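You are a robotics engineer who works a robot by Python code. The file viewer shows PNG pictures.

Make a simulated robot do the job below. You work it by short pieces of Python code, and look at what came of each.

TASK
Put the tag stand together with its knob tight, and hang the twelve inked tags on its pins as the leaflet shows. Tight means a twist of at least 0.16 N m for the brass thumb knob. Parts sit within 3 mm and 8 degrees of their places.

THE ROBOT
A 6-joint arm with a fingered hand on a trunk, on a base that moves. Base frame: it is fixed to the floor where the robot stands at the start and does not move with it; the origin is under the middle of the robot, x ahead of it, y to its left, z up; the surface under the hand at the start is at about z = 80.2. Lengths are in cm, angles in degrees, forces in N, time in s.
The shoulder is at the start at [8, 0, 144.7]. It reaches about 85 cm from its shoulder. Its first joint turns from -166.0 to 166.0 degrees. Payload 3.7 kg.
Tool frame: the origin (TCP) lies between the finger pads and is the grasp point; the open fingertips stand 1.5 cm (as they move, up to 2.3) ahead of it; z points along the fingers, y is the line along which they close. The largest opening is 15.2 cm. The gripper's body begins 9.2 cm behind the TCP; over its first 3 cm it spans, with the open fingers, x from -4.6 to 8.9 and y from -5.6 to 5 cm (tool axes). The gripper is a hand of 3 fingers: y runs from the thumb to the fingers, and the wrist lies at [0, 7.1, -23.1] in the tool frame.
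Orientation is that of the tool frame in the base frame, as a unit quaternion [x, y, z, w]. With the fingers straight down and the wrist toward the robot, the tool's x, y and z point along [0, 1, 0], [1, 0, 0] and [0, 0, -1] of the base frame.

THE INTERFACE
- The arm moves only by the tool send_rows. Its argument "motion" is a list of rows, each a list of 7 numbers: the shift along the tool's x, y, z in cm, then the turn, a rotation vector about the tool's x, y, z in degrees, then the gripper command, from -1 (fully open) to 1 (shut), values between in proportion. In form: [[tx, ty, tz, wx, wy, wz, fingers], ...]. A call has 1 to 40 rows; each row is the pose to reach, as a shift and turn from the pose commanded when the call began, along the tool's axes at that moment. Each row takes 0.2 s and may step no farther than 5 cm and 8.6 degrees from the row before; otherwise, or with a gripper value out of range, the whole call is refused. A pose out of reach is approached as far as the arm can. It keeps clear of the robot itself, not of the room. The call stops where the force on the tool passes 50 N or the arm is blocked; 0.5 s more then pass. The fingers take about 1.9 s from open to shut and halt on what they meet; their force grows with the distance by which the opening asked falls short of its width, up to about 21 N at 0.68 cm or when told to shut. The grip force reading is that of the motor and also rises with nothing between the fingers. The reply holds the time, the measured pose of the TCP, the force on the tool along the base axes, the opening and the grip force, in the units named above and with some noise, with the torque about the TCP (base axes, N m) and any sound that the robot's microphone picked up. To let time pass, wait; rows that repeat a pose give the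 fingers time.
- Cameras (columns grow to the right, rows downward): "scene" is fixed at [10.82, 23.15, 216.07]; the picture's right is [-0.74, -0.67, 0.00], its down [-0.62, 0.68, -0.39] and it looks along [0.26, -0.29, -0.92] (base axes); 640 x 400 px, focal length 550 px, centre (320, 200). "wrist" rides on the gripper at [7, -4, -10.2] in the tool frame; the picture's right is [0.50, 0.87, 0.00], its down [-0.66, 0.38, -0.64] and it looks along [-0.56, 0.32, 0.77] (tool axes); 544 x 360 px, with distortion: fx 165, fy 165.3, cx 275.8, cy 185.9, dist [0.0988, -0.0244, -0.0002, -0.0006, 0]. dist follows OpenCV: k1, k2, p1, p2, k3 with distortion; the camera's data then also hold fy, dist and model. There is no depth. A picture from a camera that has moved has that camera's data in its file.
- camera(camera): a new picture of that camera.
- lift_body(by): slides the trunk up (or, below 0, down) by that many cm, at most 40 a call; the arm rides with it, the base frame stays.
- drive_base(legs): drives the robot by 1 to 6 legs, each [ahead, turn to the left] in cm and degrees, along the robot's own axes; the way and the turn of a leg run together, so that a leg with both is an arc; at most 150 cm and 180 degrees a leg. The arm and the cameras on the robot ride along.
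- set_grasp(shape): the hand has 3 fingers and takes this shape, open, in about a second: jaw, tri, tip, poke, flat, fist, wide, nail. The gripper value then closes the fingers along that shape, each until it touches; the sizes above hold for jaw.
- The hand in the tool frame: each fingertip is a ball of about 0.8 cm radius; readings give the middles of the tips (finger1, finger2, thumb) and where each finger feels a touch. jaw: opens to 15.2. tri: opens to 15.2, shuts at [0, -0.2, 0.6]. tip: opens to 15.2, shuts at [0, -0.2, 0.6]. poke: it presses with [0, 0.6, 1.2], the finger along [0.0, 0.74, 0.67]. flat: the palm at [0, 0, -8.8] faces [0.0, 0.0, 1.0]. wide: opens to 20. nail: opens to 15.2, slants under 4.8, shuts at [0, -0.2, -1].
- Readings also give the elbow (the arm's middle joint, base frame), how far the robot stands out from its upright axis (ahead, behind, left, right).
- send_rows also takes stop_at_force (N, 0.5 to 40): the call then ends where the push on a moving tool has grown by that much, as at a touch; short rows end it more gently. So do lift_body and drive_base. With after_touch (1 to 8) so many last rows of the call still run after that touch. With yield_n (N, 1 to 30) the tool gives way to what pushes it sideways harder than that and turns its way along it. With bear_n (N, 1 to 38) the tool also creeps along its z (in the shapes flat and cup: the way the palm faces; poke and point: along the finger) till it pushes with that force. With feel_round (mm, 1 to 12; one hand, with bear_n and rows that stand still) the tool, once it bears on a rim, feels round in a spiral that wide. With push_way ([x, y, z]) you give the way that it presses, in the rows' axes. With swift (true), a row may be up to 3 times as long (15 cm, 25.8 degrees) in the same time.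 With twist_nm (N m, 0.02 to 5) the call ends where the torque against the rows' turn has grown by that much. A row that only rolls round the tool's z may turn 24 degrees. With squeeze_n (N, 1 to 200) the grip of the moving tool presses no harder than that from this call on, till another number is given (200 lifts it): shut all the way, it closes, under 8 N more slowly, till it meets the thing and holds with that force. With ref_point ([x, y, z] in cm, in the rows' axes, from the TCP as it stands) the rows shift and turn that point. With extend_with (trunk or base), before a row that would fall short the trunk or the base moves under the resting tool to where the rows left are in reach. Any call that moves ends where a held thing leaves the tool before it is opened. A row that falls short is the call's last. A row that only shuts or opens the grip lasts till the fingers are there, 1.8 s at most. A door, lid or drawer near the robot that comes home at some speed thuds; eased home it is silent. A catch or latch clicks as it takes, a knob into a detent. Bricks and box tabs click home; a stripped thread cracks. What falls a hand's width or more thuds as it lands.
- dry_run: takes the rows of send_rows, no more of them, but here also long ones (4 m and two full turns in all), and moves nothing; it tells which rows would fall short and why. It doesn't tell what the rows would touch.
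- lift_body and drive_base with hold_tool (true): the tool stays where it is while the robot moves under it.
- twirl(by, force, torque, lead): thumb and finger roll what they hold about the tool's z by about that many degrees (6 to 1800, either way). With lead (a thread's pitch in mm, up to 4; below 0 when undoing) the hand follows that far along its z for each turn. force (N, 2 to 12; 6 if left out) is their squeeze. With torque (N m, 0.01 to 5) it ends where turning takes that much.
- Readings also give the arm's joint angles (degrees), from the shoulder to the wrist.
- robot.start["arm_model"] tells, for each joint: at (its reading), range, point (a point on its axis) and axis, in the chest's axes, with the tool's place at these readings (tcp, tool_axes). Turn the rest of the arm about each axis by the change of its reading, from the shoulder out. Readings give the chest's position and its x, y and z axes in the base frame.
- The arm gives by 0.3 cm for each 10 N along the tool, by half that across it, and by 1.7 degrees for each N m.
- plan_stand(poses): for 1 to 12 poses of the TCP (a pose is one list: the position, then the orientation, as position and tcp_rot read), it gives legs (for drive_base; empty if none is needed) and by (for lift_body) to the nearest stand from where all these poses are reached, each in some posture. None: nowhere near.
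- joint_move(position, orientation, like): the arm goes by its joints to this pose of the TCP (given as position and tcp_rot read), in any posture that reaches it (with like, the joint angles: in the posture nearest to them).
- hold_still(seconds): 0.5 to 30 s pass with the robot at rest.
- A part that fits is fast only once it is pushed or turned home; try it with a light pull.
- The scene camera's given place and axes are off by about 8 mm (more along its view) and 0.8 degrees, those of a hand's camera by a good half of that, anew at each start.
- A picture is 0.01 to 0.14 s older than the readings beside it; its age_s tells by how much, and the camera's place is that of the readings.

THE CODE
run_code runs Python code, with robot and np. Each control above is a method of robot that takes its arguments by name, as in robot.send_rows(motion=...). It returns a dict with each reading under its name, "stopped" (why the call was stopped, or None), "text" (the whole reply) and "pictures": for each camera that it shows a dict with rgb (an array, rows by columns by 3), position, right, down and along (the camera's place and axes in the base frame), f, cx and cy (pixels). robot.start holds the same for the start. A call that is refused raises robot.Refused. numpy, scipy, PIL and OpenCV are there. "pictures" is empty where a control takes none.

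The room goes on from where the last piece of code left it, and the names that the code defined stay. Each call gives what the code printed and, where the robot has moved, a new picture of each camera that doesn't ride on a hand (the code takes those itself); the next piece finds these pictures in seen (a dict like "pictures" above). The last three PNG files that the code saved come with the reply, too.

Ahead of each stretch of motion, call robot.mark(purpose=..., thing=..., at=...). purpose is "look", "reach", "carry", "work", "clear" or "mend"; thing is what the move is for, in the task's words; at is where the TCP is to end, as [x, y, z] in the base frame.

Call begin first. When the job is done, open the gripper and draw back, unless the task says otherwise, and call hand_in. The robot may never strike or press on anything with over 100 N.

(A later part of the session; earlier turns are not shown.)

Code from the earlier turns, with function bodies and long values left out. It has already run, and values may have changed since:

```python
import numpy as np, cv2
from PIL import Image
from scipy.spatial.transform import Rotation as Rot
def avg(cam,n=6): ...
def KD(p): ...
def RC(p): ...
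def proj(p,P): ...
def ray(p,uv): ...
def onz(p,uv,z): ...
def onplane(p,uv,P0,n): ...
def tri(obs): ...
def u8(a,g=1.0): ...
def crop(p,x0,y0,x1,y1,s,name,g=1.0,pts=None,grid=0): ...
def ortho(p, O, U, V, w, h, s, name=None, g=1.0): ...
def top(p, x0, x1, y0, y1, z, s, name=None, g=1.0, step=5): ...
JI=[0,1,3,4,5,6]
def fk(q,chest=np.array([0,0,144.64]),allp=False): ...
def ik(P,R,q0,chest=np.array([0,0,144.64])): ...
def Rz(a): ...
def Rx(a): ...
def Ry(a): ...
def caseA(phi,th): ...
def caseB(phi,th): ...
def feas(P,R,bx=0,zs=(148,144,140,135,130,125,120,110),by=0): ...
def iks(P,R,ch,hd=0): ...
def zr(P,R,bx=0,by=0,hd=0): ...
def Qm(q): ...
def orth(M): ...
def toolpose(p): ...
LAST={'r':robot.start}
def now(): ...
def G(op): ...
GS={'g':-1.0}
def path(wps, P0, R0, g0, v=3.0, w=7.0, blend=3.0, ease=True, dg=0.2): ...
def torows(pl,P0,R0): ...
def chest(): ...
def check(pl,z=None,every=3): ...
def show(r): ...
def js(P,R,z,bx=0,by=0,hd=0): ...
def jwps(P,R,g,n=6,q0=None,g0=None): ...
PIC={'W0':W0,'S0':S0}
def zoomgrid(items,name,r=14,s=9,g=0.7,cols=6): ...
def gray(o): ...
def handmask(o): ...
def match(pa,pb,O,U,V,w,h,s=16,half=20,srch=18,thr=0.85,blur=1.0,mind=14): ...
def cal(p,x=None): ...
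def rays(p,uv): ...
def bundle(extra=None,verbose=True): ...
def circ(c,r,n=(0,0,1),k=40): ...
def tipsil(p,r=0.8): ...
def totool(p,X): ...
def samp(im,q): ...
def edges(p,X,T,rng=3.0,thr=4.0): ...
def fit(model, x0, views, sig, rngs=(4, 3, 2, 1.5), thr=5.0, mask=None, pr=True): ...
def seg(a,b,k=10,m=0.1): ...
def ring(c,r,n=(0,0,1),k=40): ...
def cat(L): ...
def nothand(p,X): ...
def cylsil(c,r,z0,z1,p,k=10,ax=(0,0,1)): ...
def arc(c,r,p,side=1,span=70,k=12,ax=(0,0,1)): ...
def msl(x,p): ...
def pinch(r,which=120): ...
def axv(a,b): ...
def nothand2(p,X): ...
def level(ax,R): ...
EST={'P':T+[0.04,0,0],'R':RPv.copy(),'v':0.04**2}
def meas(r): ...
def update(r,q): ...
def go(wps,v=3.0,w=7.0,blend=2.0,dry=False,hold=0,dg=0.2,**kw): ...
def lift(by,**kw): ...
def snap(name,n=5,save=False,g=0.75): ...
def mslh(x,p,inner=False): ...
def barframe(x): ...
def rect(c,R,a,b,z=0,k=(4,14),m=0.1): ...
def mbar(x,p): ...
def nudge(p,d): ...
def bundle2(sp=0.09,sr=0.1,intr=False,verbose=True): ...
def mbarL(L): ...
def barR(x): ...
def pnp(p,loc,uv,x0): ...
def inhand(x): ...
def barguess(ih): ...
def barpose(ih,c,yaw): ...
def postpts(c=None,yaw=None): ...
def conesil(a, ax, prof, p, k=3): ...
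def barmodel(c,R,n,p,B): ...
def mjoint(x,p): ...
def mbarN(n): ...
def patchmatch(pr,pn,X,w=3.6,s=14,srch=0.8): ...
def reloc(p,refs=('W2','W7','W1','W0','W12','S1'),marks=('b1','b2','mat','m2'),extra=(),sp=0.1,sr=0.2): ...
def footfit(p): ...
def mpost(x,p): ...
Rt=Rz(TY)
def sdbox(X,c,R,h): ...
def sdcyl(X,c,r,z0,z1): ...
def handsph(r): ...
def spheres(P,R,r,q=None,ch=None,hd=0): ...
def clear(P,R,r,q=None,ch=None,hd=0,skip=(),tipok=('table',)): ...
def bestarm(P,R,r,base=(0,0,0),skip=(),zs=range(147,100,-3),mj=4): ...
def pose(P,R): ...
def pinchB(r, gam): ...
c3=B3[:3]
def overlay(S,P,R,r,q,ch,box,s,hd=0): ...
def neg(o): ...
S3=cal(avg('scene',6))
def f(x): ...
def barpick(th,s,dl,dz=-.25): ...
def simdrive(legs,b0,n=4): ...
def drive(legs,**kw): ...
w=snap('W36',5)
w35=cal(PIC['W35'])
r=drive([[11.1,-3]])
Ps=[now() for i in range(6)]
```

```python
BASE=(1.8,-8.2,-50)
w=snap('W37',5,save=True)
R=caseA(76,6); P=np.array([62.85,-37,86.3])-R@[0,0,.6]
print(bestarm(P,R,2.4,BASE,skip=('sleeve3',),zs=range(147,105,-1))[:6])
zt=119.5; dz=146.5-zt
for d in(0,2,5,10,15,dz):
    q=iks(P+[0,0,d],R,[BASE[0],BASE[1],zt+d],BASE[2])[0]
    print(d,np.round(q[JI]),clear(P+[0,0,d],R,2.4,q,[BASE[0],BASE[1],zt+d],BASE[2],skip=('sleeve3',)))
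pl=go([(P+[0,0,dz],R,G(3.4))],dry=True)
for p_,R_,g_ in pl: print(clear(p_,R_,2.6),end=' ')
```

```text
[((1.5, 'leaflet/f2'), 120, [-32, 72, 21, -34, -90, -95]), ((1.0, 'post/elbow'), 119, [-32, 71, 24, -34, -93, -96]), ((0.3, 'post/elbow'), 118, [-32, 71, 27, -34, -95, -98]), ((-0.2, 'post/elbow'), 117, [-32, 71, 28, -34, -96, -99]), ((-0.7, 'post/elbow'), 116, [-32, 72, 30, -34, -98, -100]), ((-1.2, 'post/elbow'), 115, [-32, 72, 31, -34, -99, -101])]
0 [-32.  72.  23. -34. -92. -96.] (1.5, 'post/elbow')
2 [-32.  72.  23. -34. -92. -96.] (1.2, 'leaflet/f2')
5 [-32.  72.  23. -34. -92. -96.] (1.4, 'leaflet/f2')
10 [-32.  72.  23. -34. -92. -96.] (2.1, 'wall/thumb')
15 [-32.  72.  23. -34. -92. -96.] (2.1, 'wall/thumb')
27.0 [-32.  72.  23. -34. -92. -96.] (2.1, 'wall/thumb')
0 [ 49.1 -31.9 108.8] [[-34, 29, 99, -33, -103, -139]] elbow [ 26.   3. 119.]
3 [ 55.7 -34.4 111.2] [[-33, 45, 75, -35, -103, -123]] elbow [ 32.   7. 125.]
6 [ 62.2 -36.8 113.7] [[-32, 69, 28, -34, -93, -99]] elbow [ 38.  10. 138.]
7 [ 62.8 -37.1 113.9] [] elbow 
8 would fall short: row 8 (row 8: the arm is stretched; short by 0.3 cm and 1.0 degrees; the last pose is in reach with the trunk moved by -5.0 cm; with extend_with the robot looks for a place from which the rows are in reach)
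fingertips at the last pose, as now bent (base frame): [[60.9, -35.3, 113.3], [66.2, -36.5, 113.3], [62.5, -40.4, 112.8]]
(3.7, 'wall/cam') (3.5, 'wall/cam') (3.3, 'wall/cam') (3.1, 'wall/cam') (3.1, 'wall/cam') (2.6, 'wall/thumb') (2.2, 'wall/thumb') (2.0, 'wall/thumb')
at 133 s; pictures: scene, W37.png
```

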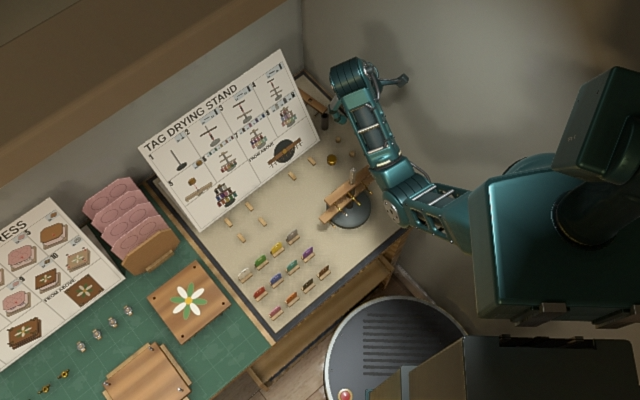

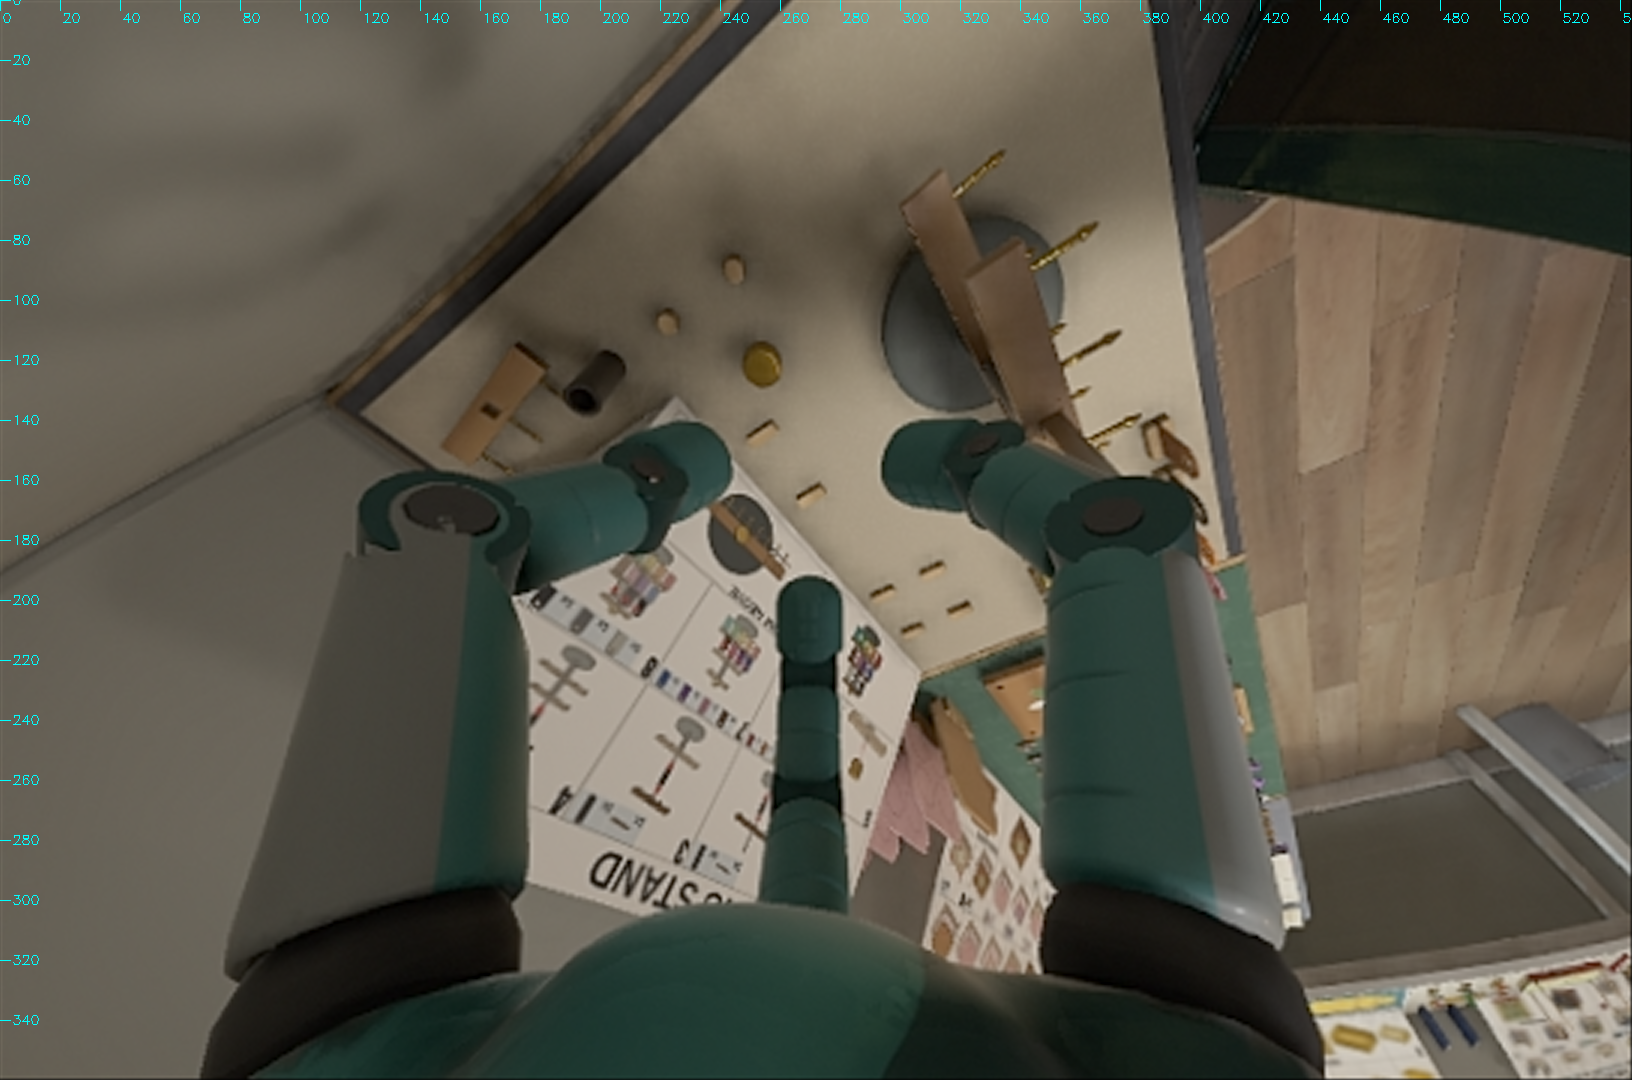

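```python
BASE=(1.55,-7.7,-49.9)
res=[]
for phi in(76,79,82,85):
    for th in(4,8,12):
        for rl in(0,4,8):
            R=Rot.from_rotvec(np.radians(rl)*np.array([np.sin(np.radians(-20)),-np.cos(np.radians(-20)),0])).as_matrix()@caseA(phi,th); P=np.array([62.85,-37,86.3])-R@[0,0,.6]
            b=[x for x in bestarm(P,R,2.35,BASE,skip=('sleeve3',),zs=range(135,110,-1)) if x[2][2]>=24]
            if b:
                c2=min(clear(P+[0,0,d],R,2.35,skip=('sleeve3',)) for d in(0,2,4,6))
                res.append((min(b[0][0][0],c2[0]),phi,th,rl,b[0],c2,np.round(R[:,2],2)))
for x in sorted(res,key=lambda a:-a[0])[:14]: print(x)
```

```text
(1.7, 76, 12, 4, ((1.8, 'leaflet/f2'), 125, [-29, 66, 24, -28, -84, -94]), (1.7, 'leaflet/f2'), array([ 0.11,  0.18, -0.98]))
(1.6, 76, 12, 8, ((1.6, 'leaflet/f2'), 130, [-29, 59, 28, -28, -77, -91]), (1.6, 'leaflet/f2'), array([ 0.18,  0.16, -0.97]))
(1.5, 79, 12, 4, ((1.5, 'leaflet/f2'), 125, [-29, 65, 26, -28, -83, -97]), (1.5, 'leaflet/f2'), array([ 0.1 ,  0.18, -0.98]))
(1.4, 79, 12, 8, ((1.4, 'leaflet/f2'), 130, [-29, 59, 29, -28, -76, -94]), (1.4, 'leaflet/f2'), array([ 0.17,  0.16, -0.97]))
(1.3, 76, 8, 4, ((1.4, 'leaflet/f2'), 125, [-31, 65, 26, -32, -85, -93]), (1.3, 'leaflet/f2'), array([ 0.1 ,  0.11, -0.99]))
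(1.3, 76, 8, 8, ((1.3, 'leaflet/f2'), 130, [-31, 59, 29, -33, -78, -88]), (1.3, 'leaflet/f2'), array([ 0.16,  0.09, -0.98]))
(1.2, 82, 12, 4, ((1.3, 'leaflet/f2'), 125, [-29, 64, 28, -27, -82, -100]), (1.2, 'leaflet/f2'), array([ 0.09,  0.18, -0.98]))
(1.1, 79, 8, 4, ((1.2, 'leaflet/f2'), 126, [-31, 64, 25, -32, -82, -94]), (1.1, 'leaflet/f2'), array([ 0.09,  0.11, -0.99]))
(1.1, 82, 12, 8, ((1.1, 'leaflet/f2'), 131, [-29, 59, 25, -29, -72, -95]), (1.1, 'leaflet/f2'), array([ 0.16,  0.16, -0.97]))
(1.0, 76, 4, 4, ((1.1, 'leaflet/f2'), 125, [-33, 64, 27, -36, -86, -91]), (1.0, 'leaflet/f2'), array([ 0.08,  0.04, -1.  ]))
(1.0, 79, 8, 8, ((1.0, 'leaflet/f2'), 131, [-31, 59, 26, -33, -75, -90]), (1.0, 'leaflet/f2'), array([ 0.16,  0.09, -0.98]))
(0.9, 76, 4, 8, ((0.9, 'leaflet/f2'), 130, [-33, 58, 28, -37, -79, -86]), (0.9, 'leaflet/f2'), array([ 0.15,  0.02, -0.99]))
(0.9, 82, 12, 0, ((0.9, 'post/elbow'), 115, [-29, 75, 25, -27, -93, -106]), (1.2, 'wall/cam'), array([ 0.03,  0.21, -0.98]))
(0.9, 85, 12, 4, ((0.9, 'wall/cam'), 126, [-29, 64, 25, -27, -79, -102]), (0.9, 'wall/cam'), array([ 0.08,  0.18, -0.98]))
at 133 s; pictures: none, as the robot has not moved
```

```python
def lean(rl,az=-20): return Rot.from_rotvec(np.radians(rl)*np.array([np.sin(np.radians(az)),-np.cos(np.radians(az)),0])).as_matrix()
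RS3=lean(5.5)@caseA(72,7); PS3=np.array([62.85,-37,86.3])-RS3@[0,0,.6]
print(RS3[:,2],bestarm(PS3,RS3,2.35,BASE,skip=('sleeve3',),zs=range(135,110,-1))[:5])
print([clear(PS3+[0,0,d],RS3,2.35,skip=('sleeve3',)) for d in(0,2,4,6,10,15,20)])
for dl in(30,40,50,60,70,80):
    R=Rz(dl)@RS3; print(dl,[(z,[np.round(q[JI]).astype(int).tolist() for q in iks([41.5,-22.4,z],R,[BASE[0],BASE[1],147],BASE[2])]) for z in(111.8,103.2)])
```

```text
[ 0.12707231  0.0833611  -0.98838432] [((1.6, 'leaflet/f2'), 127, [-31, 64, 23, -33, -83, -86]), ((1.6, 'leaflet/f2'), 126, [-31, 63, 28, -33, -86, -88]), ((1.3, 'post/elbow'), 125, [-31, 62, 31, -33, -88, -89]), ((0.4, 'post/elbow'), 124, [-31, 62, 34, -33, -90, -91]), ((-0.3, 'post/elbow'), 123, [-31, 62, 36, -33, -92, -92])]
[(1.6, 'leaflet/f2'), (1.6, 'leaflet/f2'), (1.8, 'leaflet/f2'), (2.1, 'leaflet/f2'), (2.2, 'wall/thumb'), (2.2, 'wall/thumb'), (2.2, 'wall/thumb')]
30 [(111.8, []), (103.2, [[-41, 9, 118, -30, -107, -123]])]
40 [(111.8, []), (103.2, [[-40, 9, 119, -26, -103, -132]])]
50 [(111.8, []), (103.2, [[-39, 8, 119, -20, -99, -140]])]
60 [(111.8, [[-37, 18, 129, -16, -115, -154]]), (103.2, [[-37, 8, 120, -15, -97, -149]])]
70 [(111.8, [[-35, 18, 129, -9, -114, -161]]), (103.2, [[-35, 8, 120, -8, -95, -158]])]
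80 [(111.8, [[-34, 18, 129, -2, -113, -168]]), (103.2, [[-34, 8, 119, -2, -94, -167]])]
at 133 s; pictures: none, as the robot has not moved
```

```python
PS3=np.array([62.85,-37,85.85])-RS3@[0,0,.6]
zt=125.8; dz=146.5-zt
pl=go([(PS3+[0,0,dz],RS3,G(3.3))],dry=True)
r=go([(PS3+[0,0,dz],RS3,G(3.3))])
print(r['chest axes'])
if not r['stopped'] and np.linalg.norm(EST['P']-PS3-[0,0,dz])<1.0:
    r=lift(-(dz-6.0)); print(r['chest axes'])
    w=snap('W38',5,save=True)
```

```text
0 [ 49.1 -31.9 108.5] [[-34, 29, 99, -33, -102, -138]] elbow [ 26.   3. 118.]
3 [ 55.6 -34.4 107.9] [[-32, 41, 75, -34, -99, -118]] elbow [ 31.   6. 123.]
6 [ 62.2 -36.8 107.2] [[-31, 60, 35, -33, -88, -91]] elbow [ 36.   9. 132.]
7 [ 62.8 -37.1 107.1] [[-31, 64, 25, -33, -84, -87]] elbow [ 37.   9. 135.]
8 every row is in reach
fingertips at the last pose, as now bent (base frame): [[61.1, -35.1, 106.3], [66.2, -36.7, 106.8], [62.3, -40.3, 106.0]]
stopped None | P [ 62.97 -37.55 107.13] inn [ 0.2  -0.51 -0.01] [0.35 0.39 0.31] F [0.5, 0.1, 0.1] M [0.02, 0.04, -0.03] op 3.41 gf 0.1 q [-31, 64, 25, -33, -84, -87] chest [1.96, -8.27, 146.47]
   fingertips: [[2.09, 1.24, 0.63], [-2.13, 1.19, 0.6], [-0.04, -2.44, 0.61]]
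[[0.6441, -0.765, -0.0002], [0.765, 0.6441, -0.0001], [0.0002, -0.0001, 1.0]]
stopped None | P [ 63.11 -37.51  92.39] inn [ 0.19  0.05 -0.05] [-0.02 -0.01  0.06] F [0.3, 0.4, 0.6] M [0.0, -0.02, 0.02] op 3.41 gf 0.1 q [-31, 64, 24, -33, -84, -87] chest [1.93, -8.2, 131.65]
   fingertips: [[2.09, 1.24, 0.63], [-2.13, 1.19, 0.6], [-0.04, -2.44, 0.61]]
[[0.6441, -0.765, 0.0002], [0.765, 0.6441, 0.0], [-0.0001, 0.0001, 1.0]]
at 137 s; pictures: scene, W38.png
```

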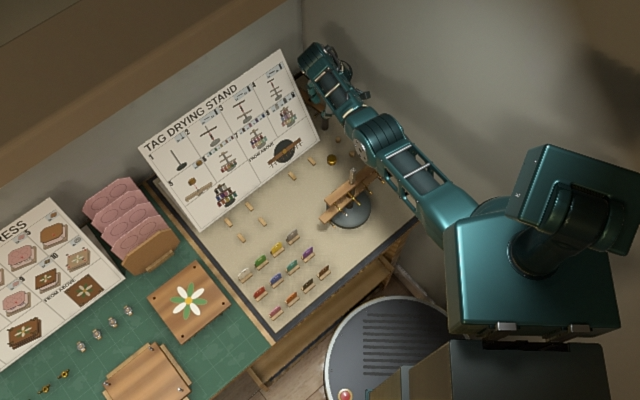

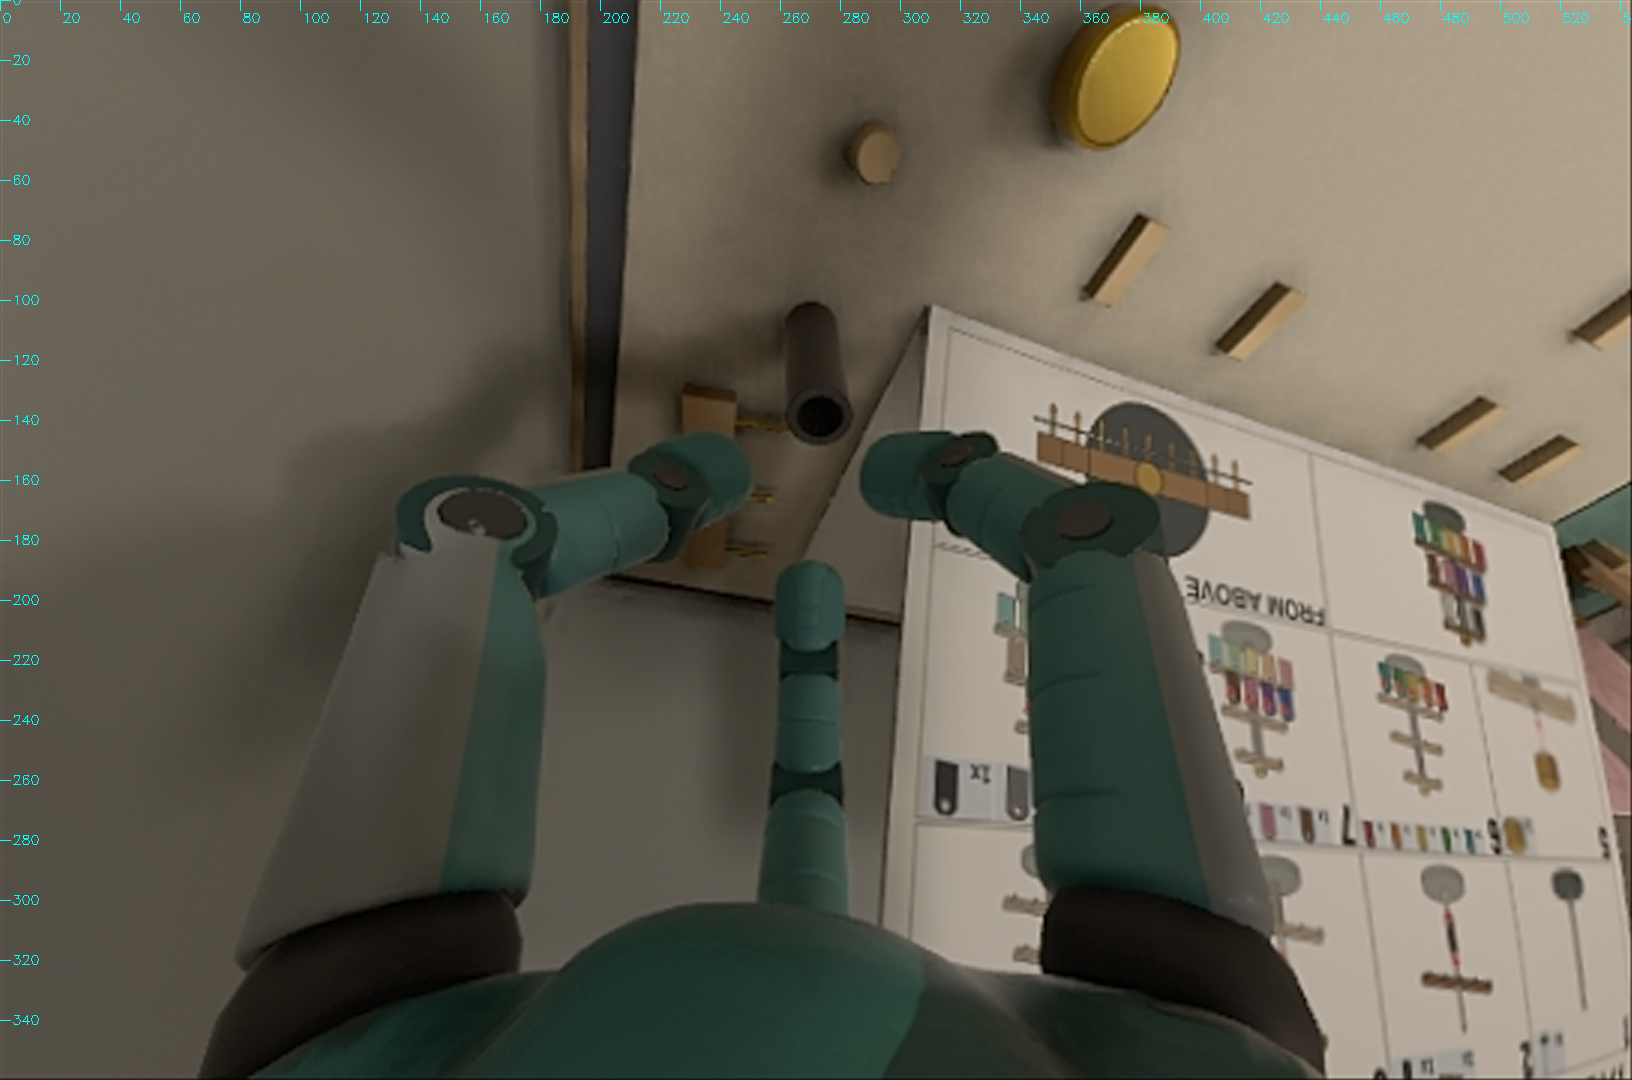

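```python
BASE=(1.95,-8.25,-49.9)
w=cal(PIC['W38'])
def msl(x,p):
    c=np.array(x[:3]); return cat([cylsil(c,1.06,-6,-.5,p),ring(c,.75,k=30),arc(c,1.06,p,-1,80),arc(c-[0,0,6.13],1.06,p,1,70)])
x=fit(msl,[62.85,-37,87.2],[w],[.5,.5,.05],mask=nothand)
S=cal(avg('scene',4))
a=crop(w,170,80,330,210,6,None,g=0.5,pts=np.vstack([msl(x,w)[0],mbarN(3)(np.r_[c3,-88.3,0,0],w)[0],[np.array([81.53,-48.79,80.6])+Rt@[-i,0,0] for i in range(5,35,2)]]))
Image.fromarray(a).save('a.png')
q=np.array(LAST['r']['joint angles']); c,h=chest()
Image.fromarray(overlay(S,EST['P'],EST['R'],2.4,q,c,(270,30,470,250),4.5,h)).save('b.png')
for d in(0,3,6): print(clear(PS3+[0,0,d],RS3,2.4,q,c-[0,0,5.9-d],h,skip=('sleeve3','leaflet','wall','pegs','table')))
```

```text
fit [ 62.737 -36.932  87.307] n [74] med 0.21 inl 0.91
(2.9, 'post/elbow')
(5.7, 'post/elbow')
(8.6, 'post/elbow')
at 137 s; pictures: a.png, b.png
```

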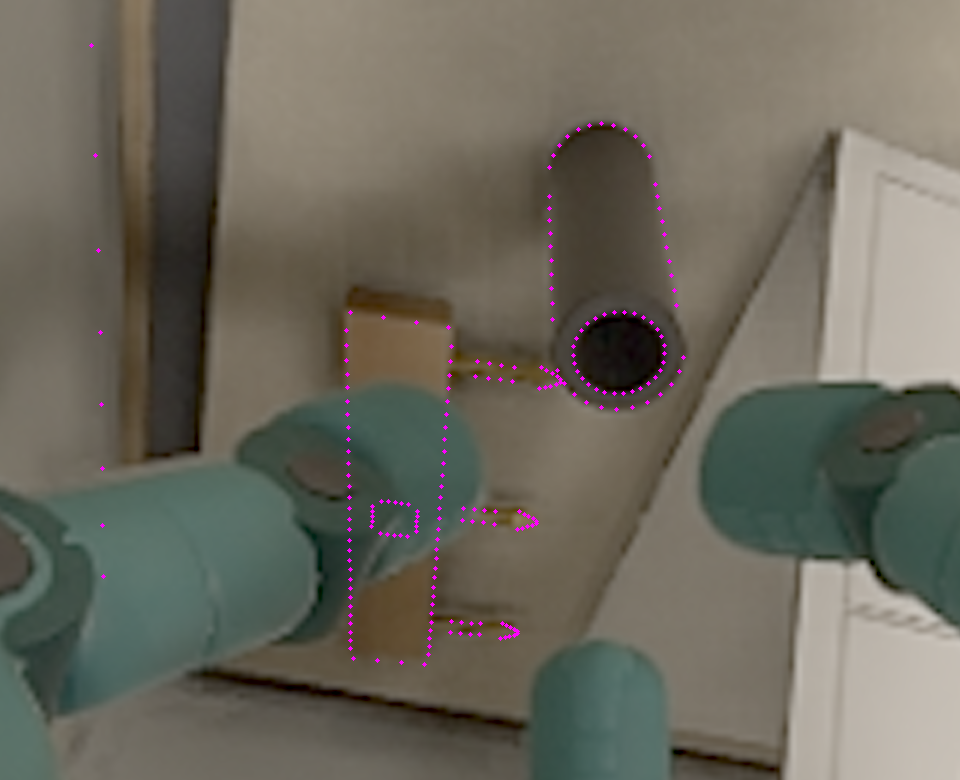

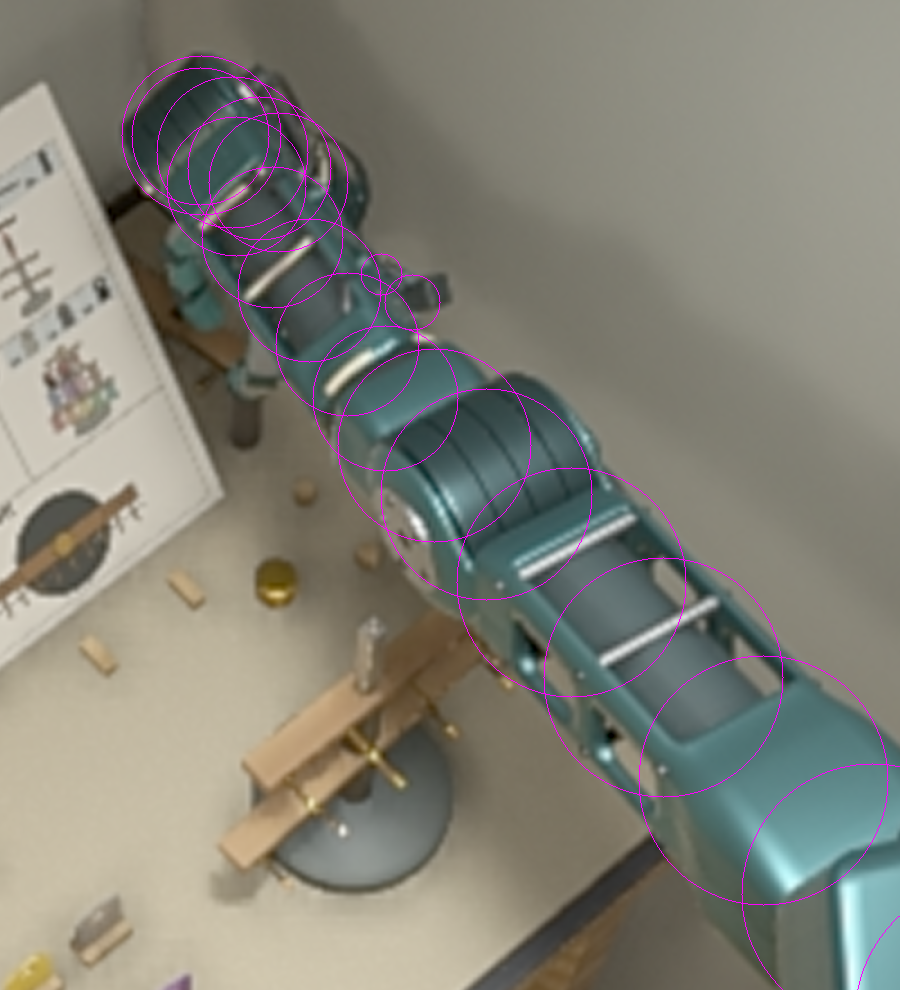

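```python
PIC['S4']=S['raw']; QS4=(q.copy(),c.copy(),h)
def armfr(q,c,h):
    pts=fk(q,np.array([0,0,c[2]]),True)[2]@Rz(h).T+[c[0],c[1],0]
    az=h-q[0]; lat=Rz(az)@[0,1,0]; return pts,lat
print(np.round(armfr(q,c,h)[0],1))
def drawarm(S,q,c,h,box,s,Re=4.0,We=4.0):
    pts,lat=armfr(q,c,h); o=crop(S,*box,s,None,g=0.6)
    def dr(X,col):
        for u in proj(S,X): cv2.circle(o,(int((u[0]-box[0])*s),int((u[1]-box[1])*s)),1,col,-1)
    for sg,col in((1,(255,0,255)),(-1,(255,255,0))): dr(circ(pts[3]+sg*We*lat,Re,lat,60),col)
    dr(seg(pts[3]-We*lat,pts[3]+We*lat,30,0)[0],(255,0,0)); dr(seg(pts[4],pts[5],50,0)[0],(255,0,0))
    return o
q0=np.array(robot.start['joint angles']); c0=np.array(robot.start['chest position'])
q3=np.array([26.4,20.4,0,114.7,-26.7,-103.9,-151.7])
a=drawarm(S,q,c,h,(300,60,420,190),6); b=drawarm(S3,q3,np.array([.04,.05,146.43]),0,(320,180,440,310),6); d=drawarm(cal(PIC['S0']),q0,c0,0,(250,130,370,260),6)
Image.fromarray(np.hstack([a,b,d])).save('a.png')
```

```text
[[  7.1 -14.3 141.5]
 [  7.1 -14.3 131.7]
 [ 15.8 -17.2 127.2]
 [ 37.7 -24.6 120.1]
 [ 45.6 -27.2 116.4]
 [ 62.5 -32.8 116. ]
 [ 61.8 -36.6 110.2]]
at 137 s; pictures: none, as the robot has not moved
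```

```python
Image.fromarray(np.hstack([a,b])).save('a.png'); Image.fromarray(d).save('b.png')
```

```text
at 137 s; pictures: a.png, b.png
```

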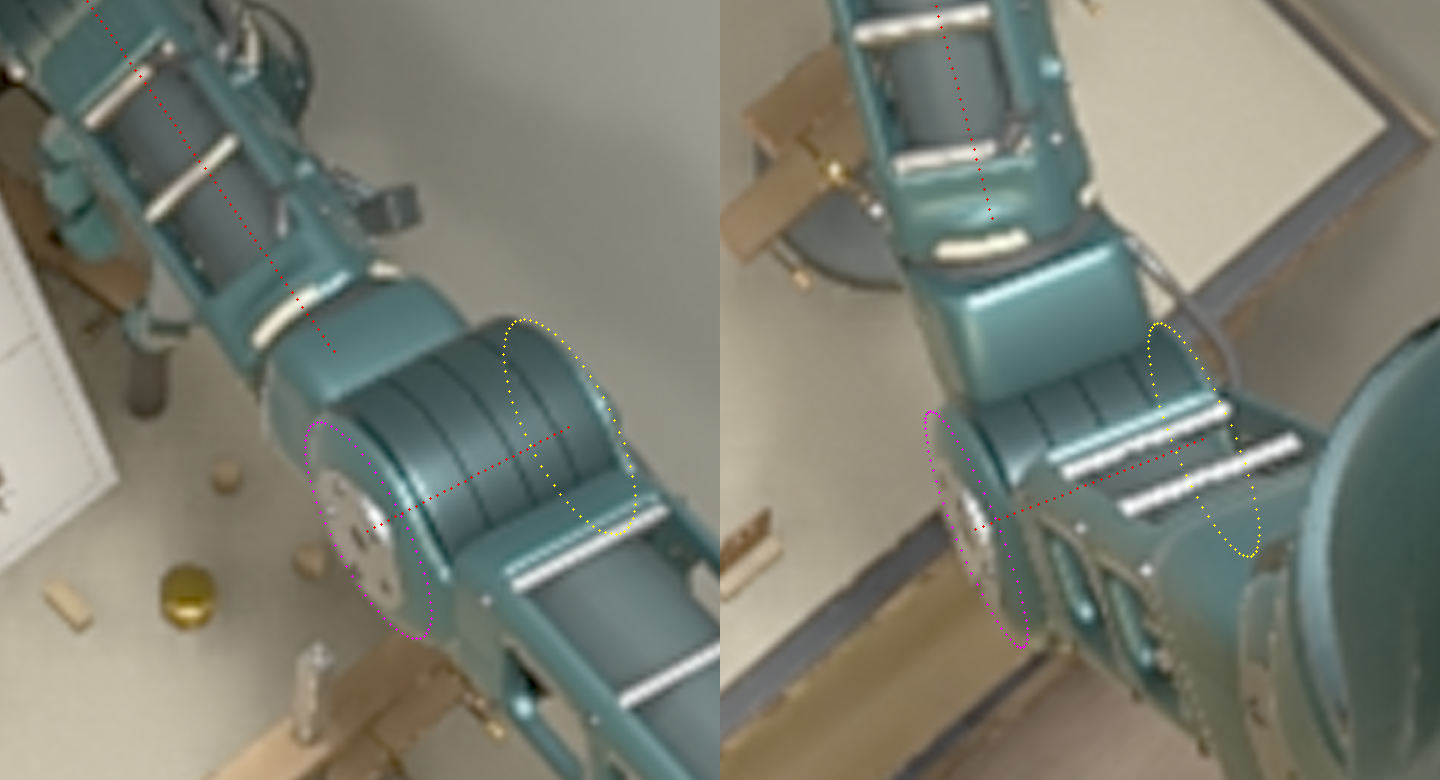

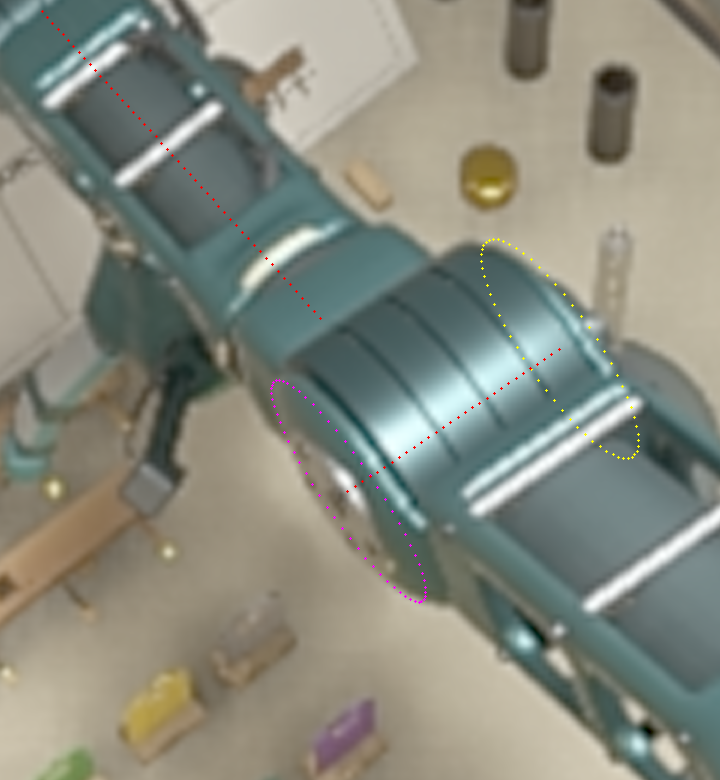

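```python
PS3=np.array([62.77,-36.95,85.95])-RS3@[0,0,.6]
r=go([(np.r_[PS3[:2],EST['P'][2]],RS3,None)],blend=1)
r=lift(PS3[2]-EST['P'][2],stop_at_force=3)
w=snap('W39',5,save=True)
x=fit(msl,[62.75,-36.95,87.25],[w],[.5,.5,.05],mask=nothand); print(totool(w,x-[0,0,1.3]))
```

```text
stopped None | P [ 62.69 -37.01  92.4 ] inn [-0.   -0.03  0.01] [-0.09  0.   -0.12] F [0.7, -0.2, -0.1] M [-0.02, -0.01, 0.01] op 3.41 gf 0.0 q [-32, 60, 34, -33, -89, -89] chest [1.93, -8.19, 131.65]
   fingertips: [[2.09, 1.24, 0.63], [-2.13, 1.19, 0.6], [-0.04, -2.44, 0.61]]
stopped None | P [ 62.74 -37.04  86.52] inn [ 0.07 -0.04 -0.03] [-0.07 -0.01 -0.02] F [-0.6, -0.2, 0.2] M [0.01, -0.02, 0.01] op 3.41 gf 0.2 q [-32, 60, 34, -33, -89, -89] chest [1.9, -8.24, 125.98]
   fingertips: [[2.09, 1.24, 0.63], [-2.13, 1.19, 0.6], [-0.04, -2.44, 0.61]]
fit [ 62.787 -36.907  87.361] n [67] med 0.18 inl 0.87
[0.03858522 0.0845286  0.47187471]
at 142 s; pictures: scene, W39.png
```

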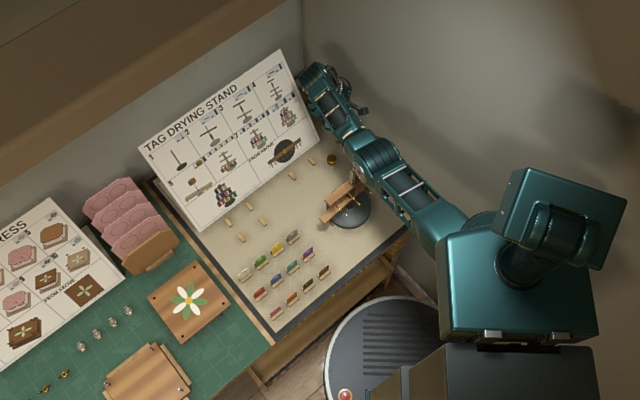

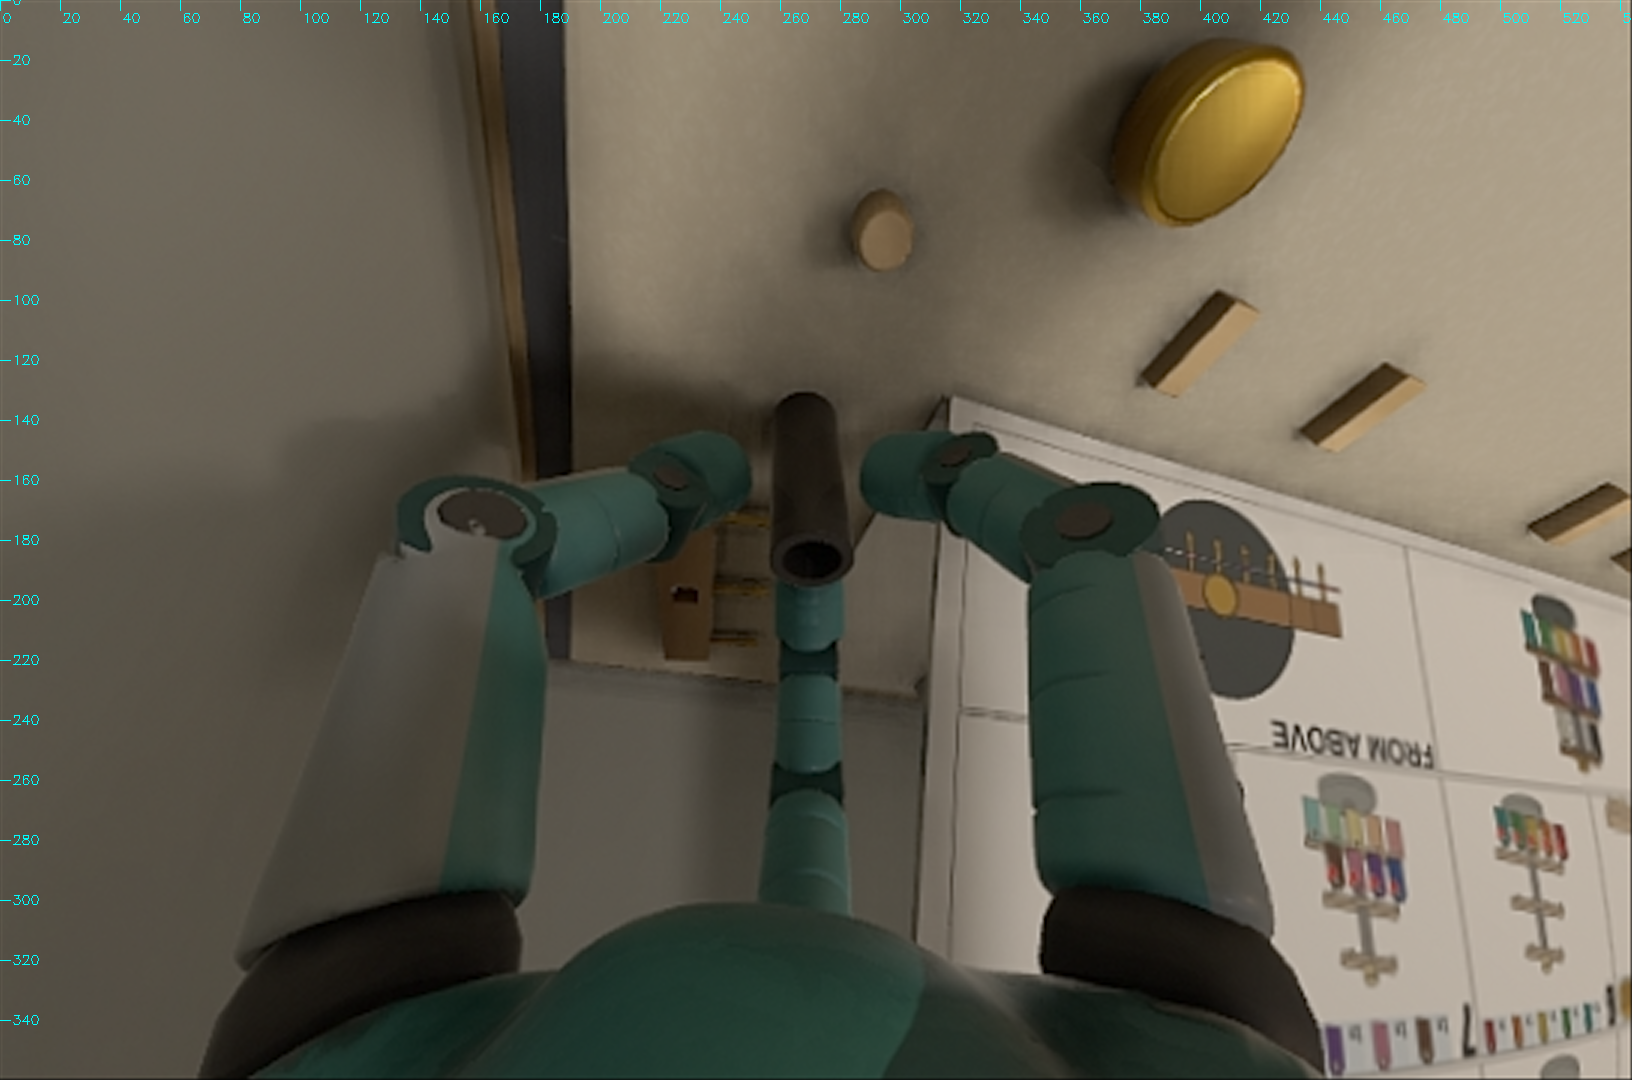

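```python
S5=cal(avg('scene',6)); q=np.array(LAST['r']['joint angles']); c,h=chest()
print(np.round(armfr(q,c,h)[0],1))
a=drawarm(S5,q,c,h,(310,130,410,240),7); b=crop(S,310,130,410,240,7,None,g=0.6)
Image.fromarray(np.hstack([a,b])).save('a.png')
```

```text
[[  7.1 -14.3 135.8]
 [  7.1 -14.3 126. ]
 [ 15.5 -17.1 120.9]
 [ 36.9 -24.  112. ]
 [ 45.  -26.7 109.1]
 [ 61.9 -32.2 110.3]
 [ 61.3 -36.  104.5]]
at 142 s; pictures: a.png
```

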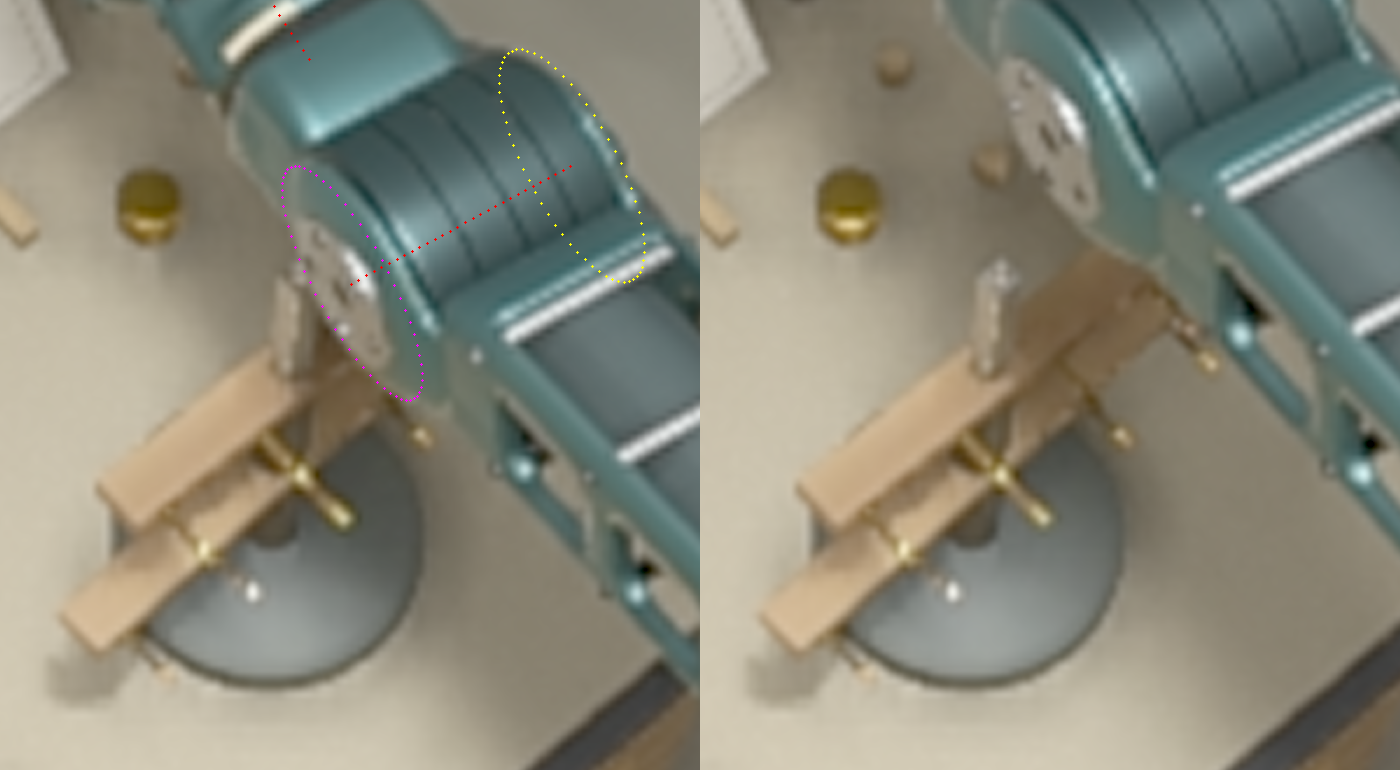

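```python
r=go([(None,None,G(1.2))],blend=0,hold=2,squeeze_n=7)
print(r['text'])
w=snap('W40',4)
x=fit(mslh,[62.79,-36.9,87.35,0,0],[w],[.3,.3,.1,3,3],mask=nothand)
crop(w,200,100,340,240,6,'a.png',g=0.5,pts=mslh(x,w)[0]);
```

```text
stopped None | P [ 62.74 -37.04  86.51] inn [ 0.01 -0.02 -0.04] [-0.03  0.   -0.  ] F [-0.1, 0.3, -0.2] M [-0.01, -0.02, -0.03] op 1.71 gf 7.1 q [-32, 60, 34, -33, -89, -89] chest [1.9, -8.24, 125.98]
   mean force: [0.03, -0.09, 0.1] | fingertips: [[1.51, 0.91, 0.61], [-1.47, 0.81, 0.61], [0.0, -1.55, 0.62]] | touch: [[0.93, 0.68, 0.59], [-1.0, 0.49, 0.6], [-0.12, -0.98, 0.71]]
time_s: 143.5
position: [62.75, -37.02, 86.54]
tcp_rot: [0.153, 0.985, 0.05, 0.057]
contact_force: [-0.1, 0.3, -0.2]
mean force: [0.03, -0.09, 0.1]
moment: [-0.01, -0.02, -0.03]
opening: 1.71
grasp_force: 7.1
shape: jaw
fingertips: [[1.51, 0.91, 0.61], [-1.47, 0.81, 0.61], [0.0, -1.55, 0.62]]
touch: [[0.93, 0.68, 0.59], [-1.0, 0.49, 0.6], [-0.12, -0.98, 0.71]]
joint angles: [-31.9, 60.0, 0.0, 33.7, -33.3, -88.6, -89.0]
elbow: [36.77, -24.15, 111.88]
joints allow a turn about the tool's z of: [0.0, -70.0]
trunk travel left (down, up): [-61.9, 22.1]
robot x, y, heading: [1.95, -8.49, -50.1]
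stands out: [66.1, 26.8, 36.5, 30.4]
chest position: [1.9, -8.24, 125.98]
chest axes: [[0.6441, -0.765, -0.0001], [0.765, 0.6441, -0.0001], [0.0001, 0.0, 1.0]]
fit [ 62.795 -36.922  87.389  -0.656  -0.295] n [62] med 0.08 inl 0.9
at 144 s; pictures: scene, a.png
```

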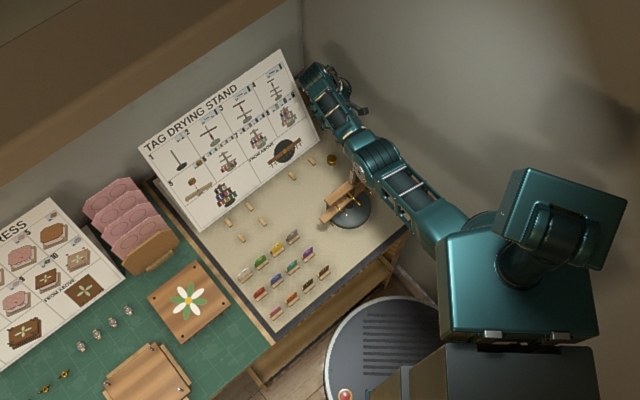

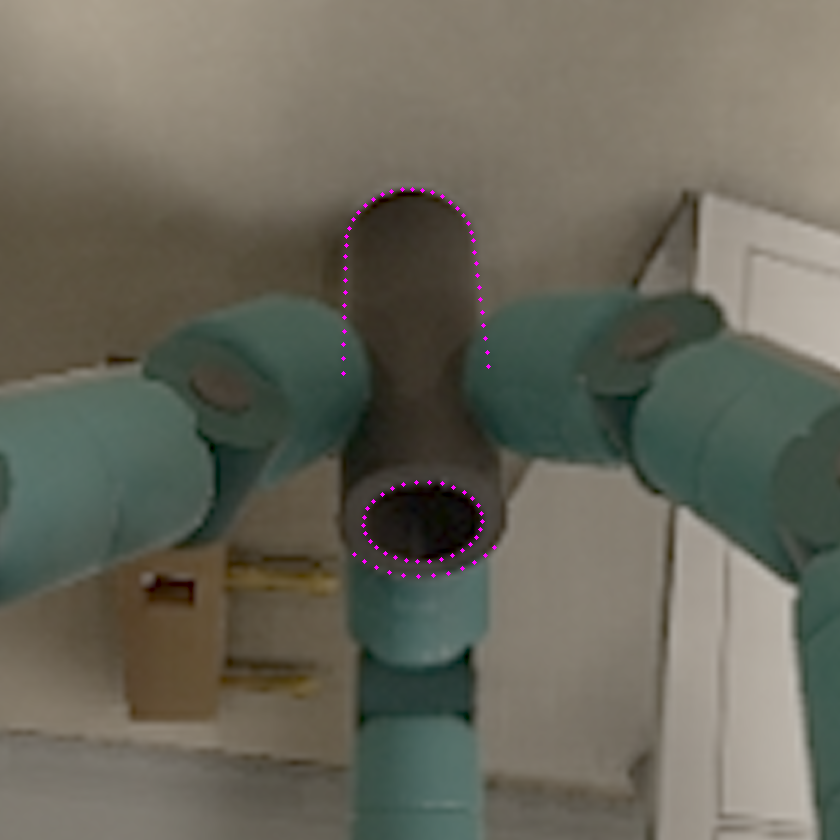

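```python
robot.mark(purpose='carry',thing='third sleeve',at=[41.5,-22.4,102.9])
x0=totool(w,x[:3]); a0=EST['R'].T@axv(x[3],x[4])
r=lift(21.6)
w=snap('W41',5)
a=EST['R']@a0
x=fit(mslh,[*(EST['P']+EST['R']@x0),np.degrees(np.arctan(a[0]/a[2])),np.degrees(np.arctan(a[1]/a[2]))],[w],[.15,.15,.1,3,3],mask=nothand)
print(x0,totool(w,x[:3]),a0,EST['R'].T@axv(x[3],x[4]))
crop(w,200,100,340,240,6,'a.png',g=0.6,pts=mslh(x,w)[0]);
```

```text
stopped None | P [ 62.71 -37.11 108.02] inn [-0.05 -0.1  -0.12] [-0.   -0.03 -0.04] F [-0.4, -1.0, -0.6] M [0.05, 0.03, -0.01] op 1.71 gf 6.5 q [-32, 60, 34, -33, -89, -89] chest [1.95, -8.18, 147.44]
   fingertips: [[1.51, 0.91, 0.61], [-1.47, 0.81, 0.61], [0.0, -1.55, 0.62]] | touch: [[0.85, 0.67, 0.71], [-0.93, 0.51, 0.58], [-0.1, -0.98, 0.66]]
fit [ 62.741 -37.002 108.909  -1.305  -1.439] n [61] med 0.12 inl 0.93
[-0.09632784  0.23411383 -0.85620479] [-0.08572849  0.21667773 -0.86510938] [-0.08709344  0.10800702 -0.99032783] [-0.08288965  0.08572226 -0.99286505]
at 147 s; pictures: scene, a.png
```

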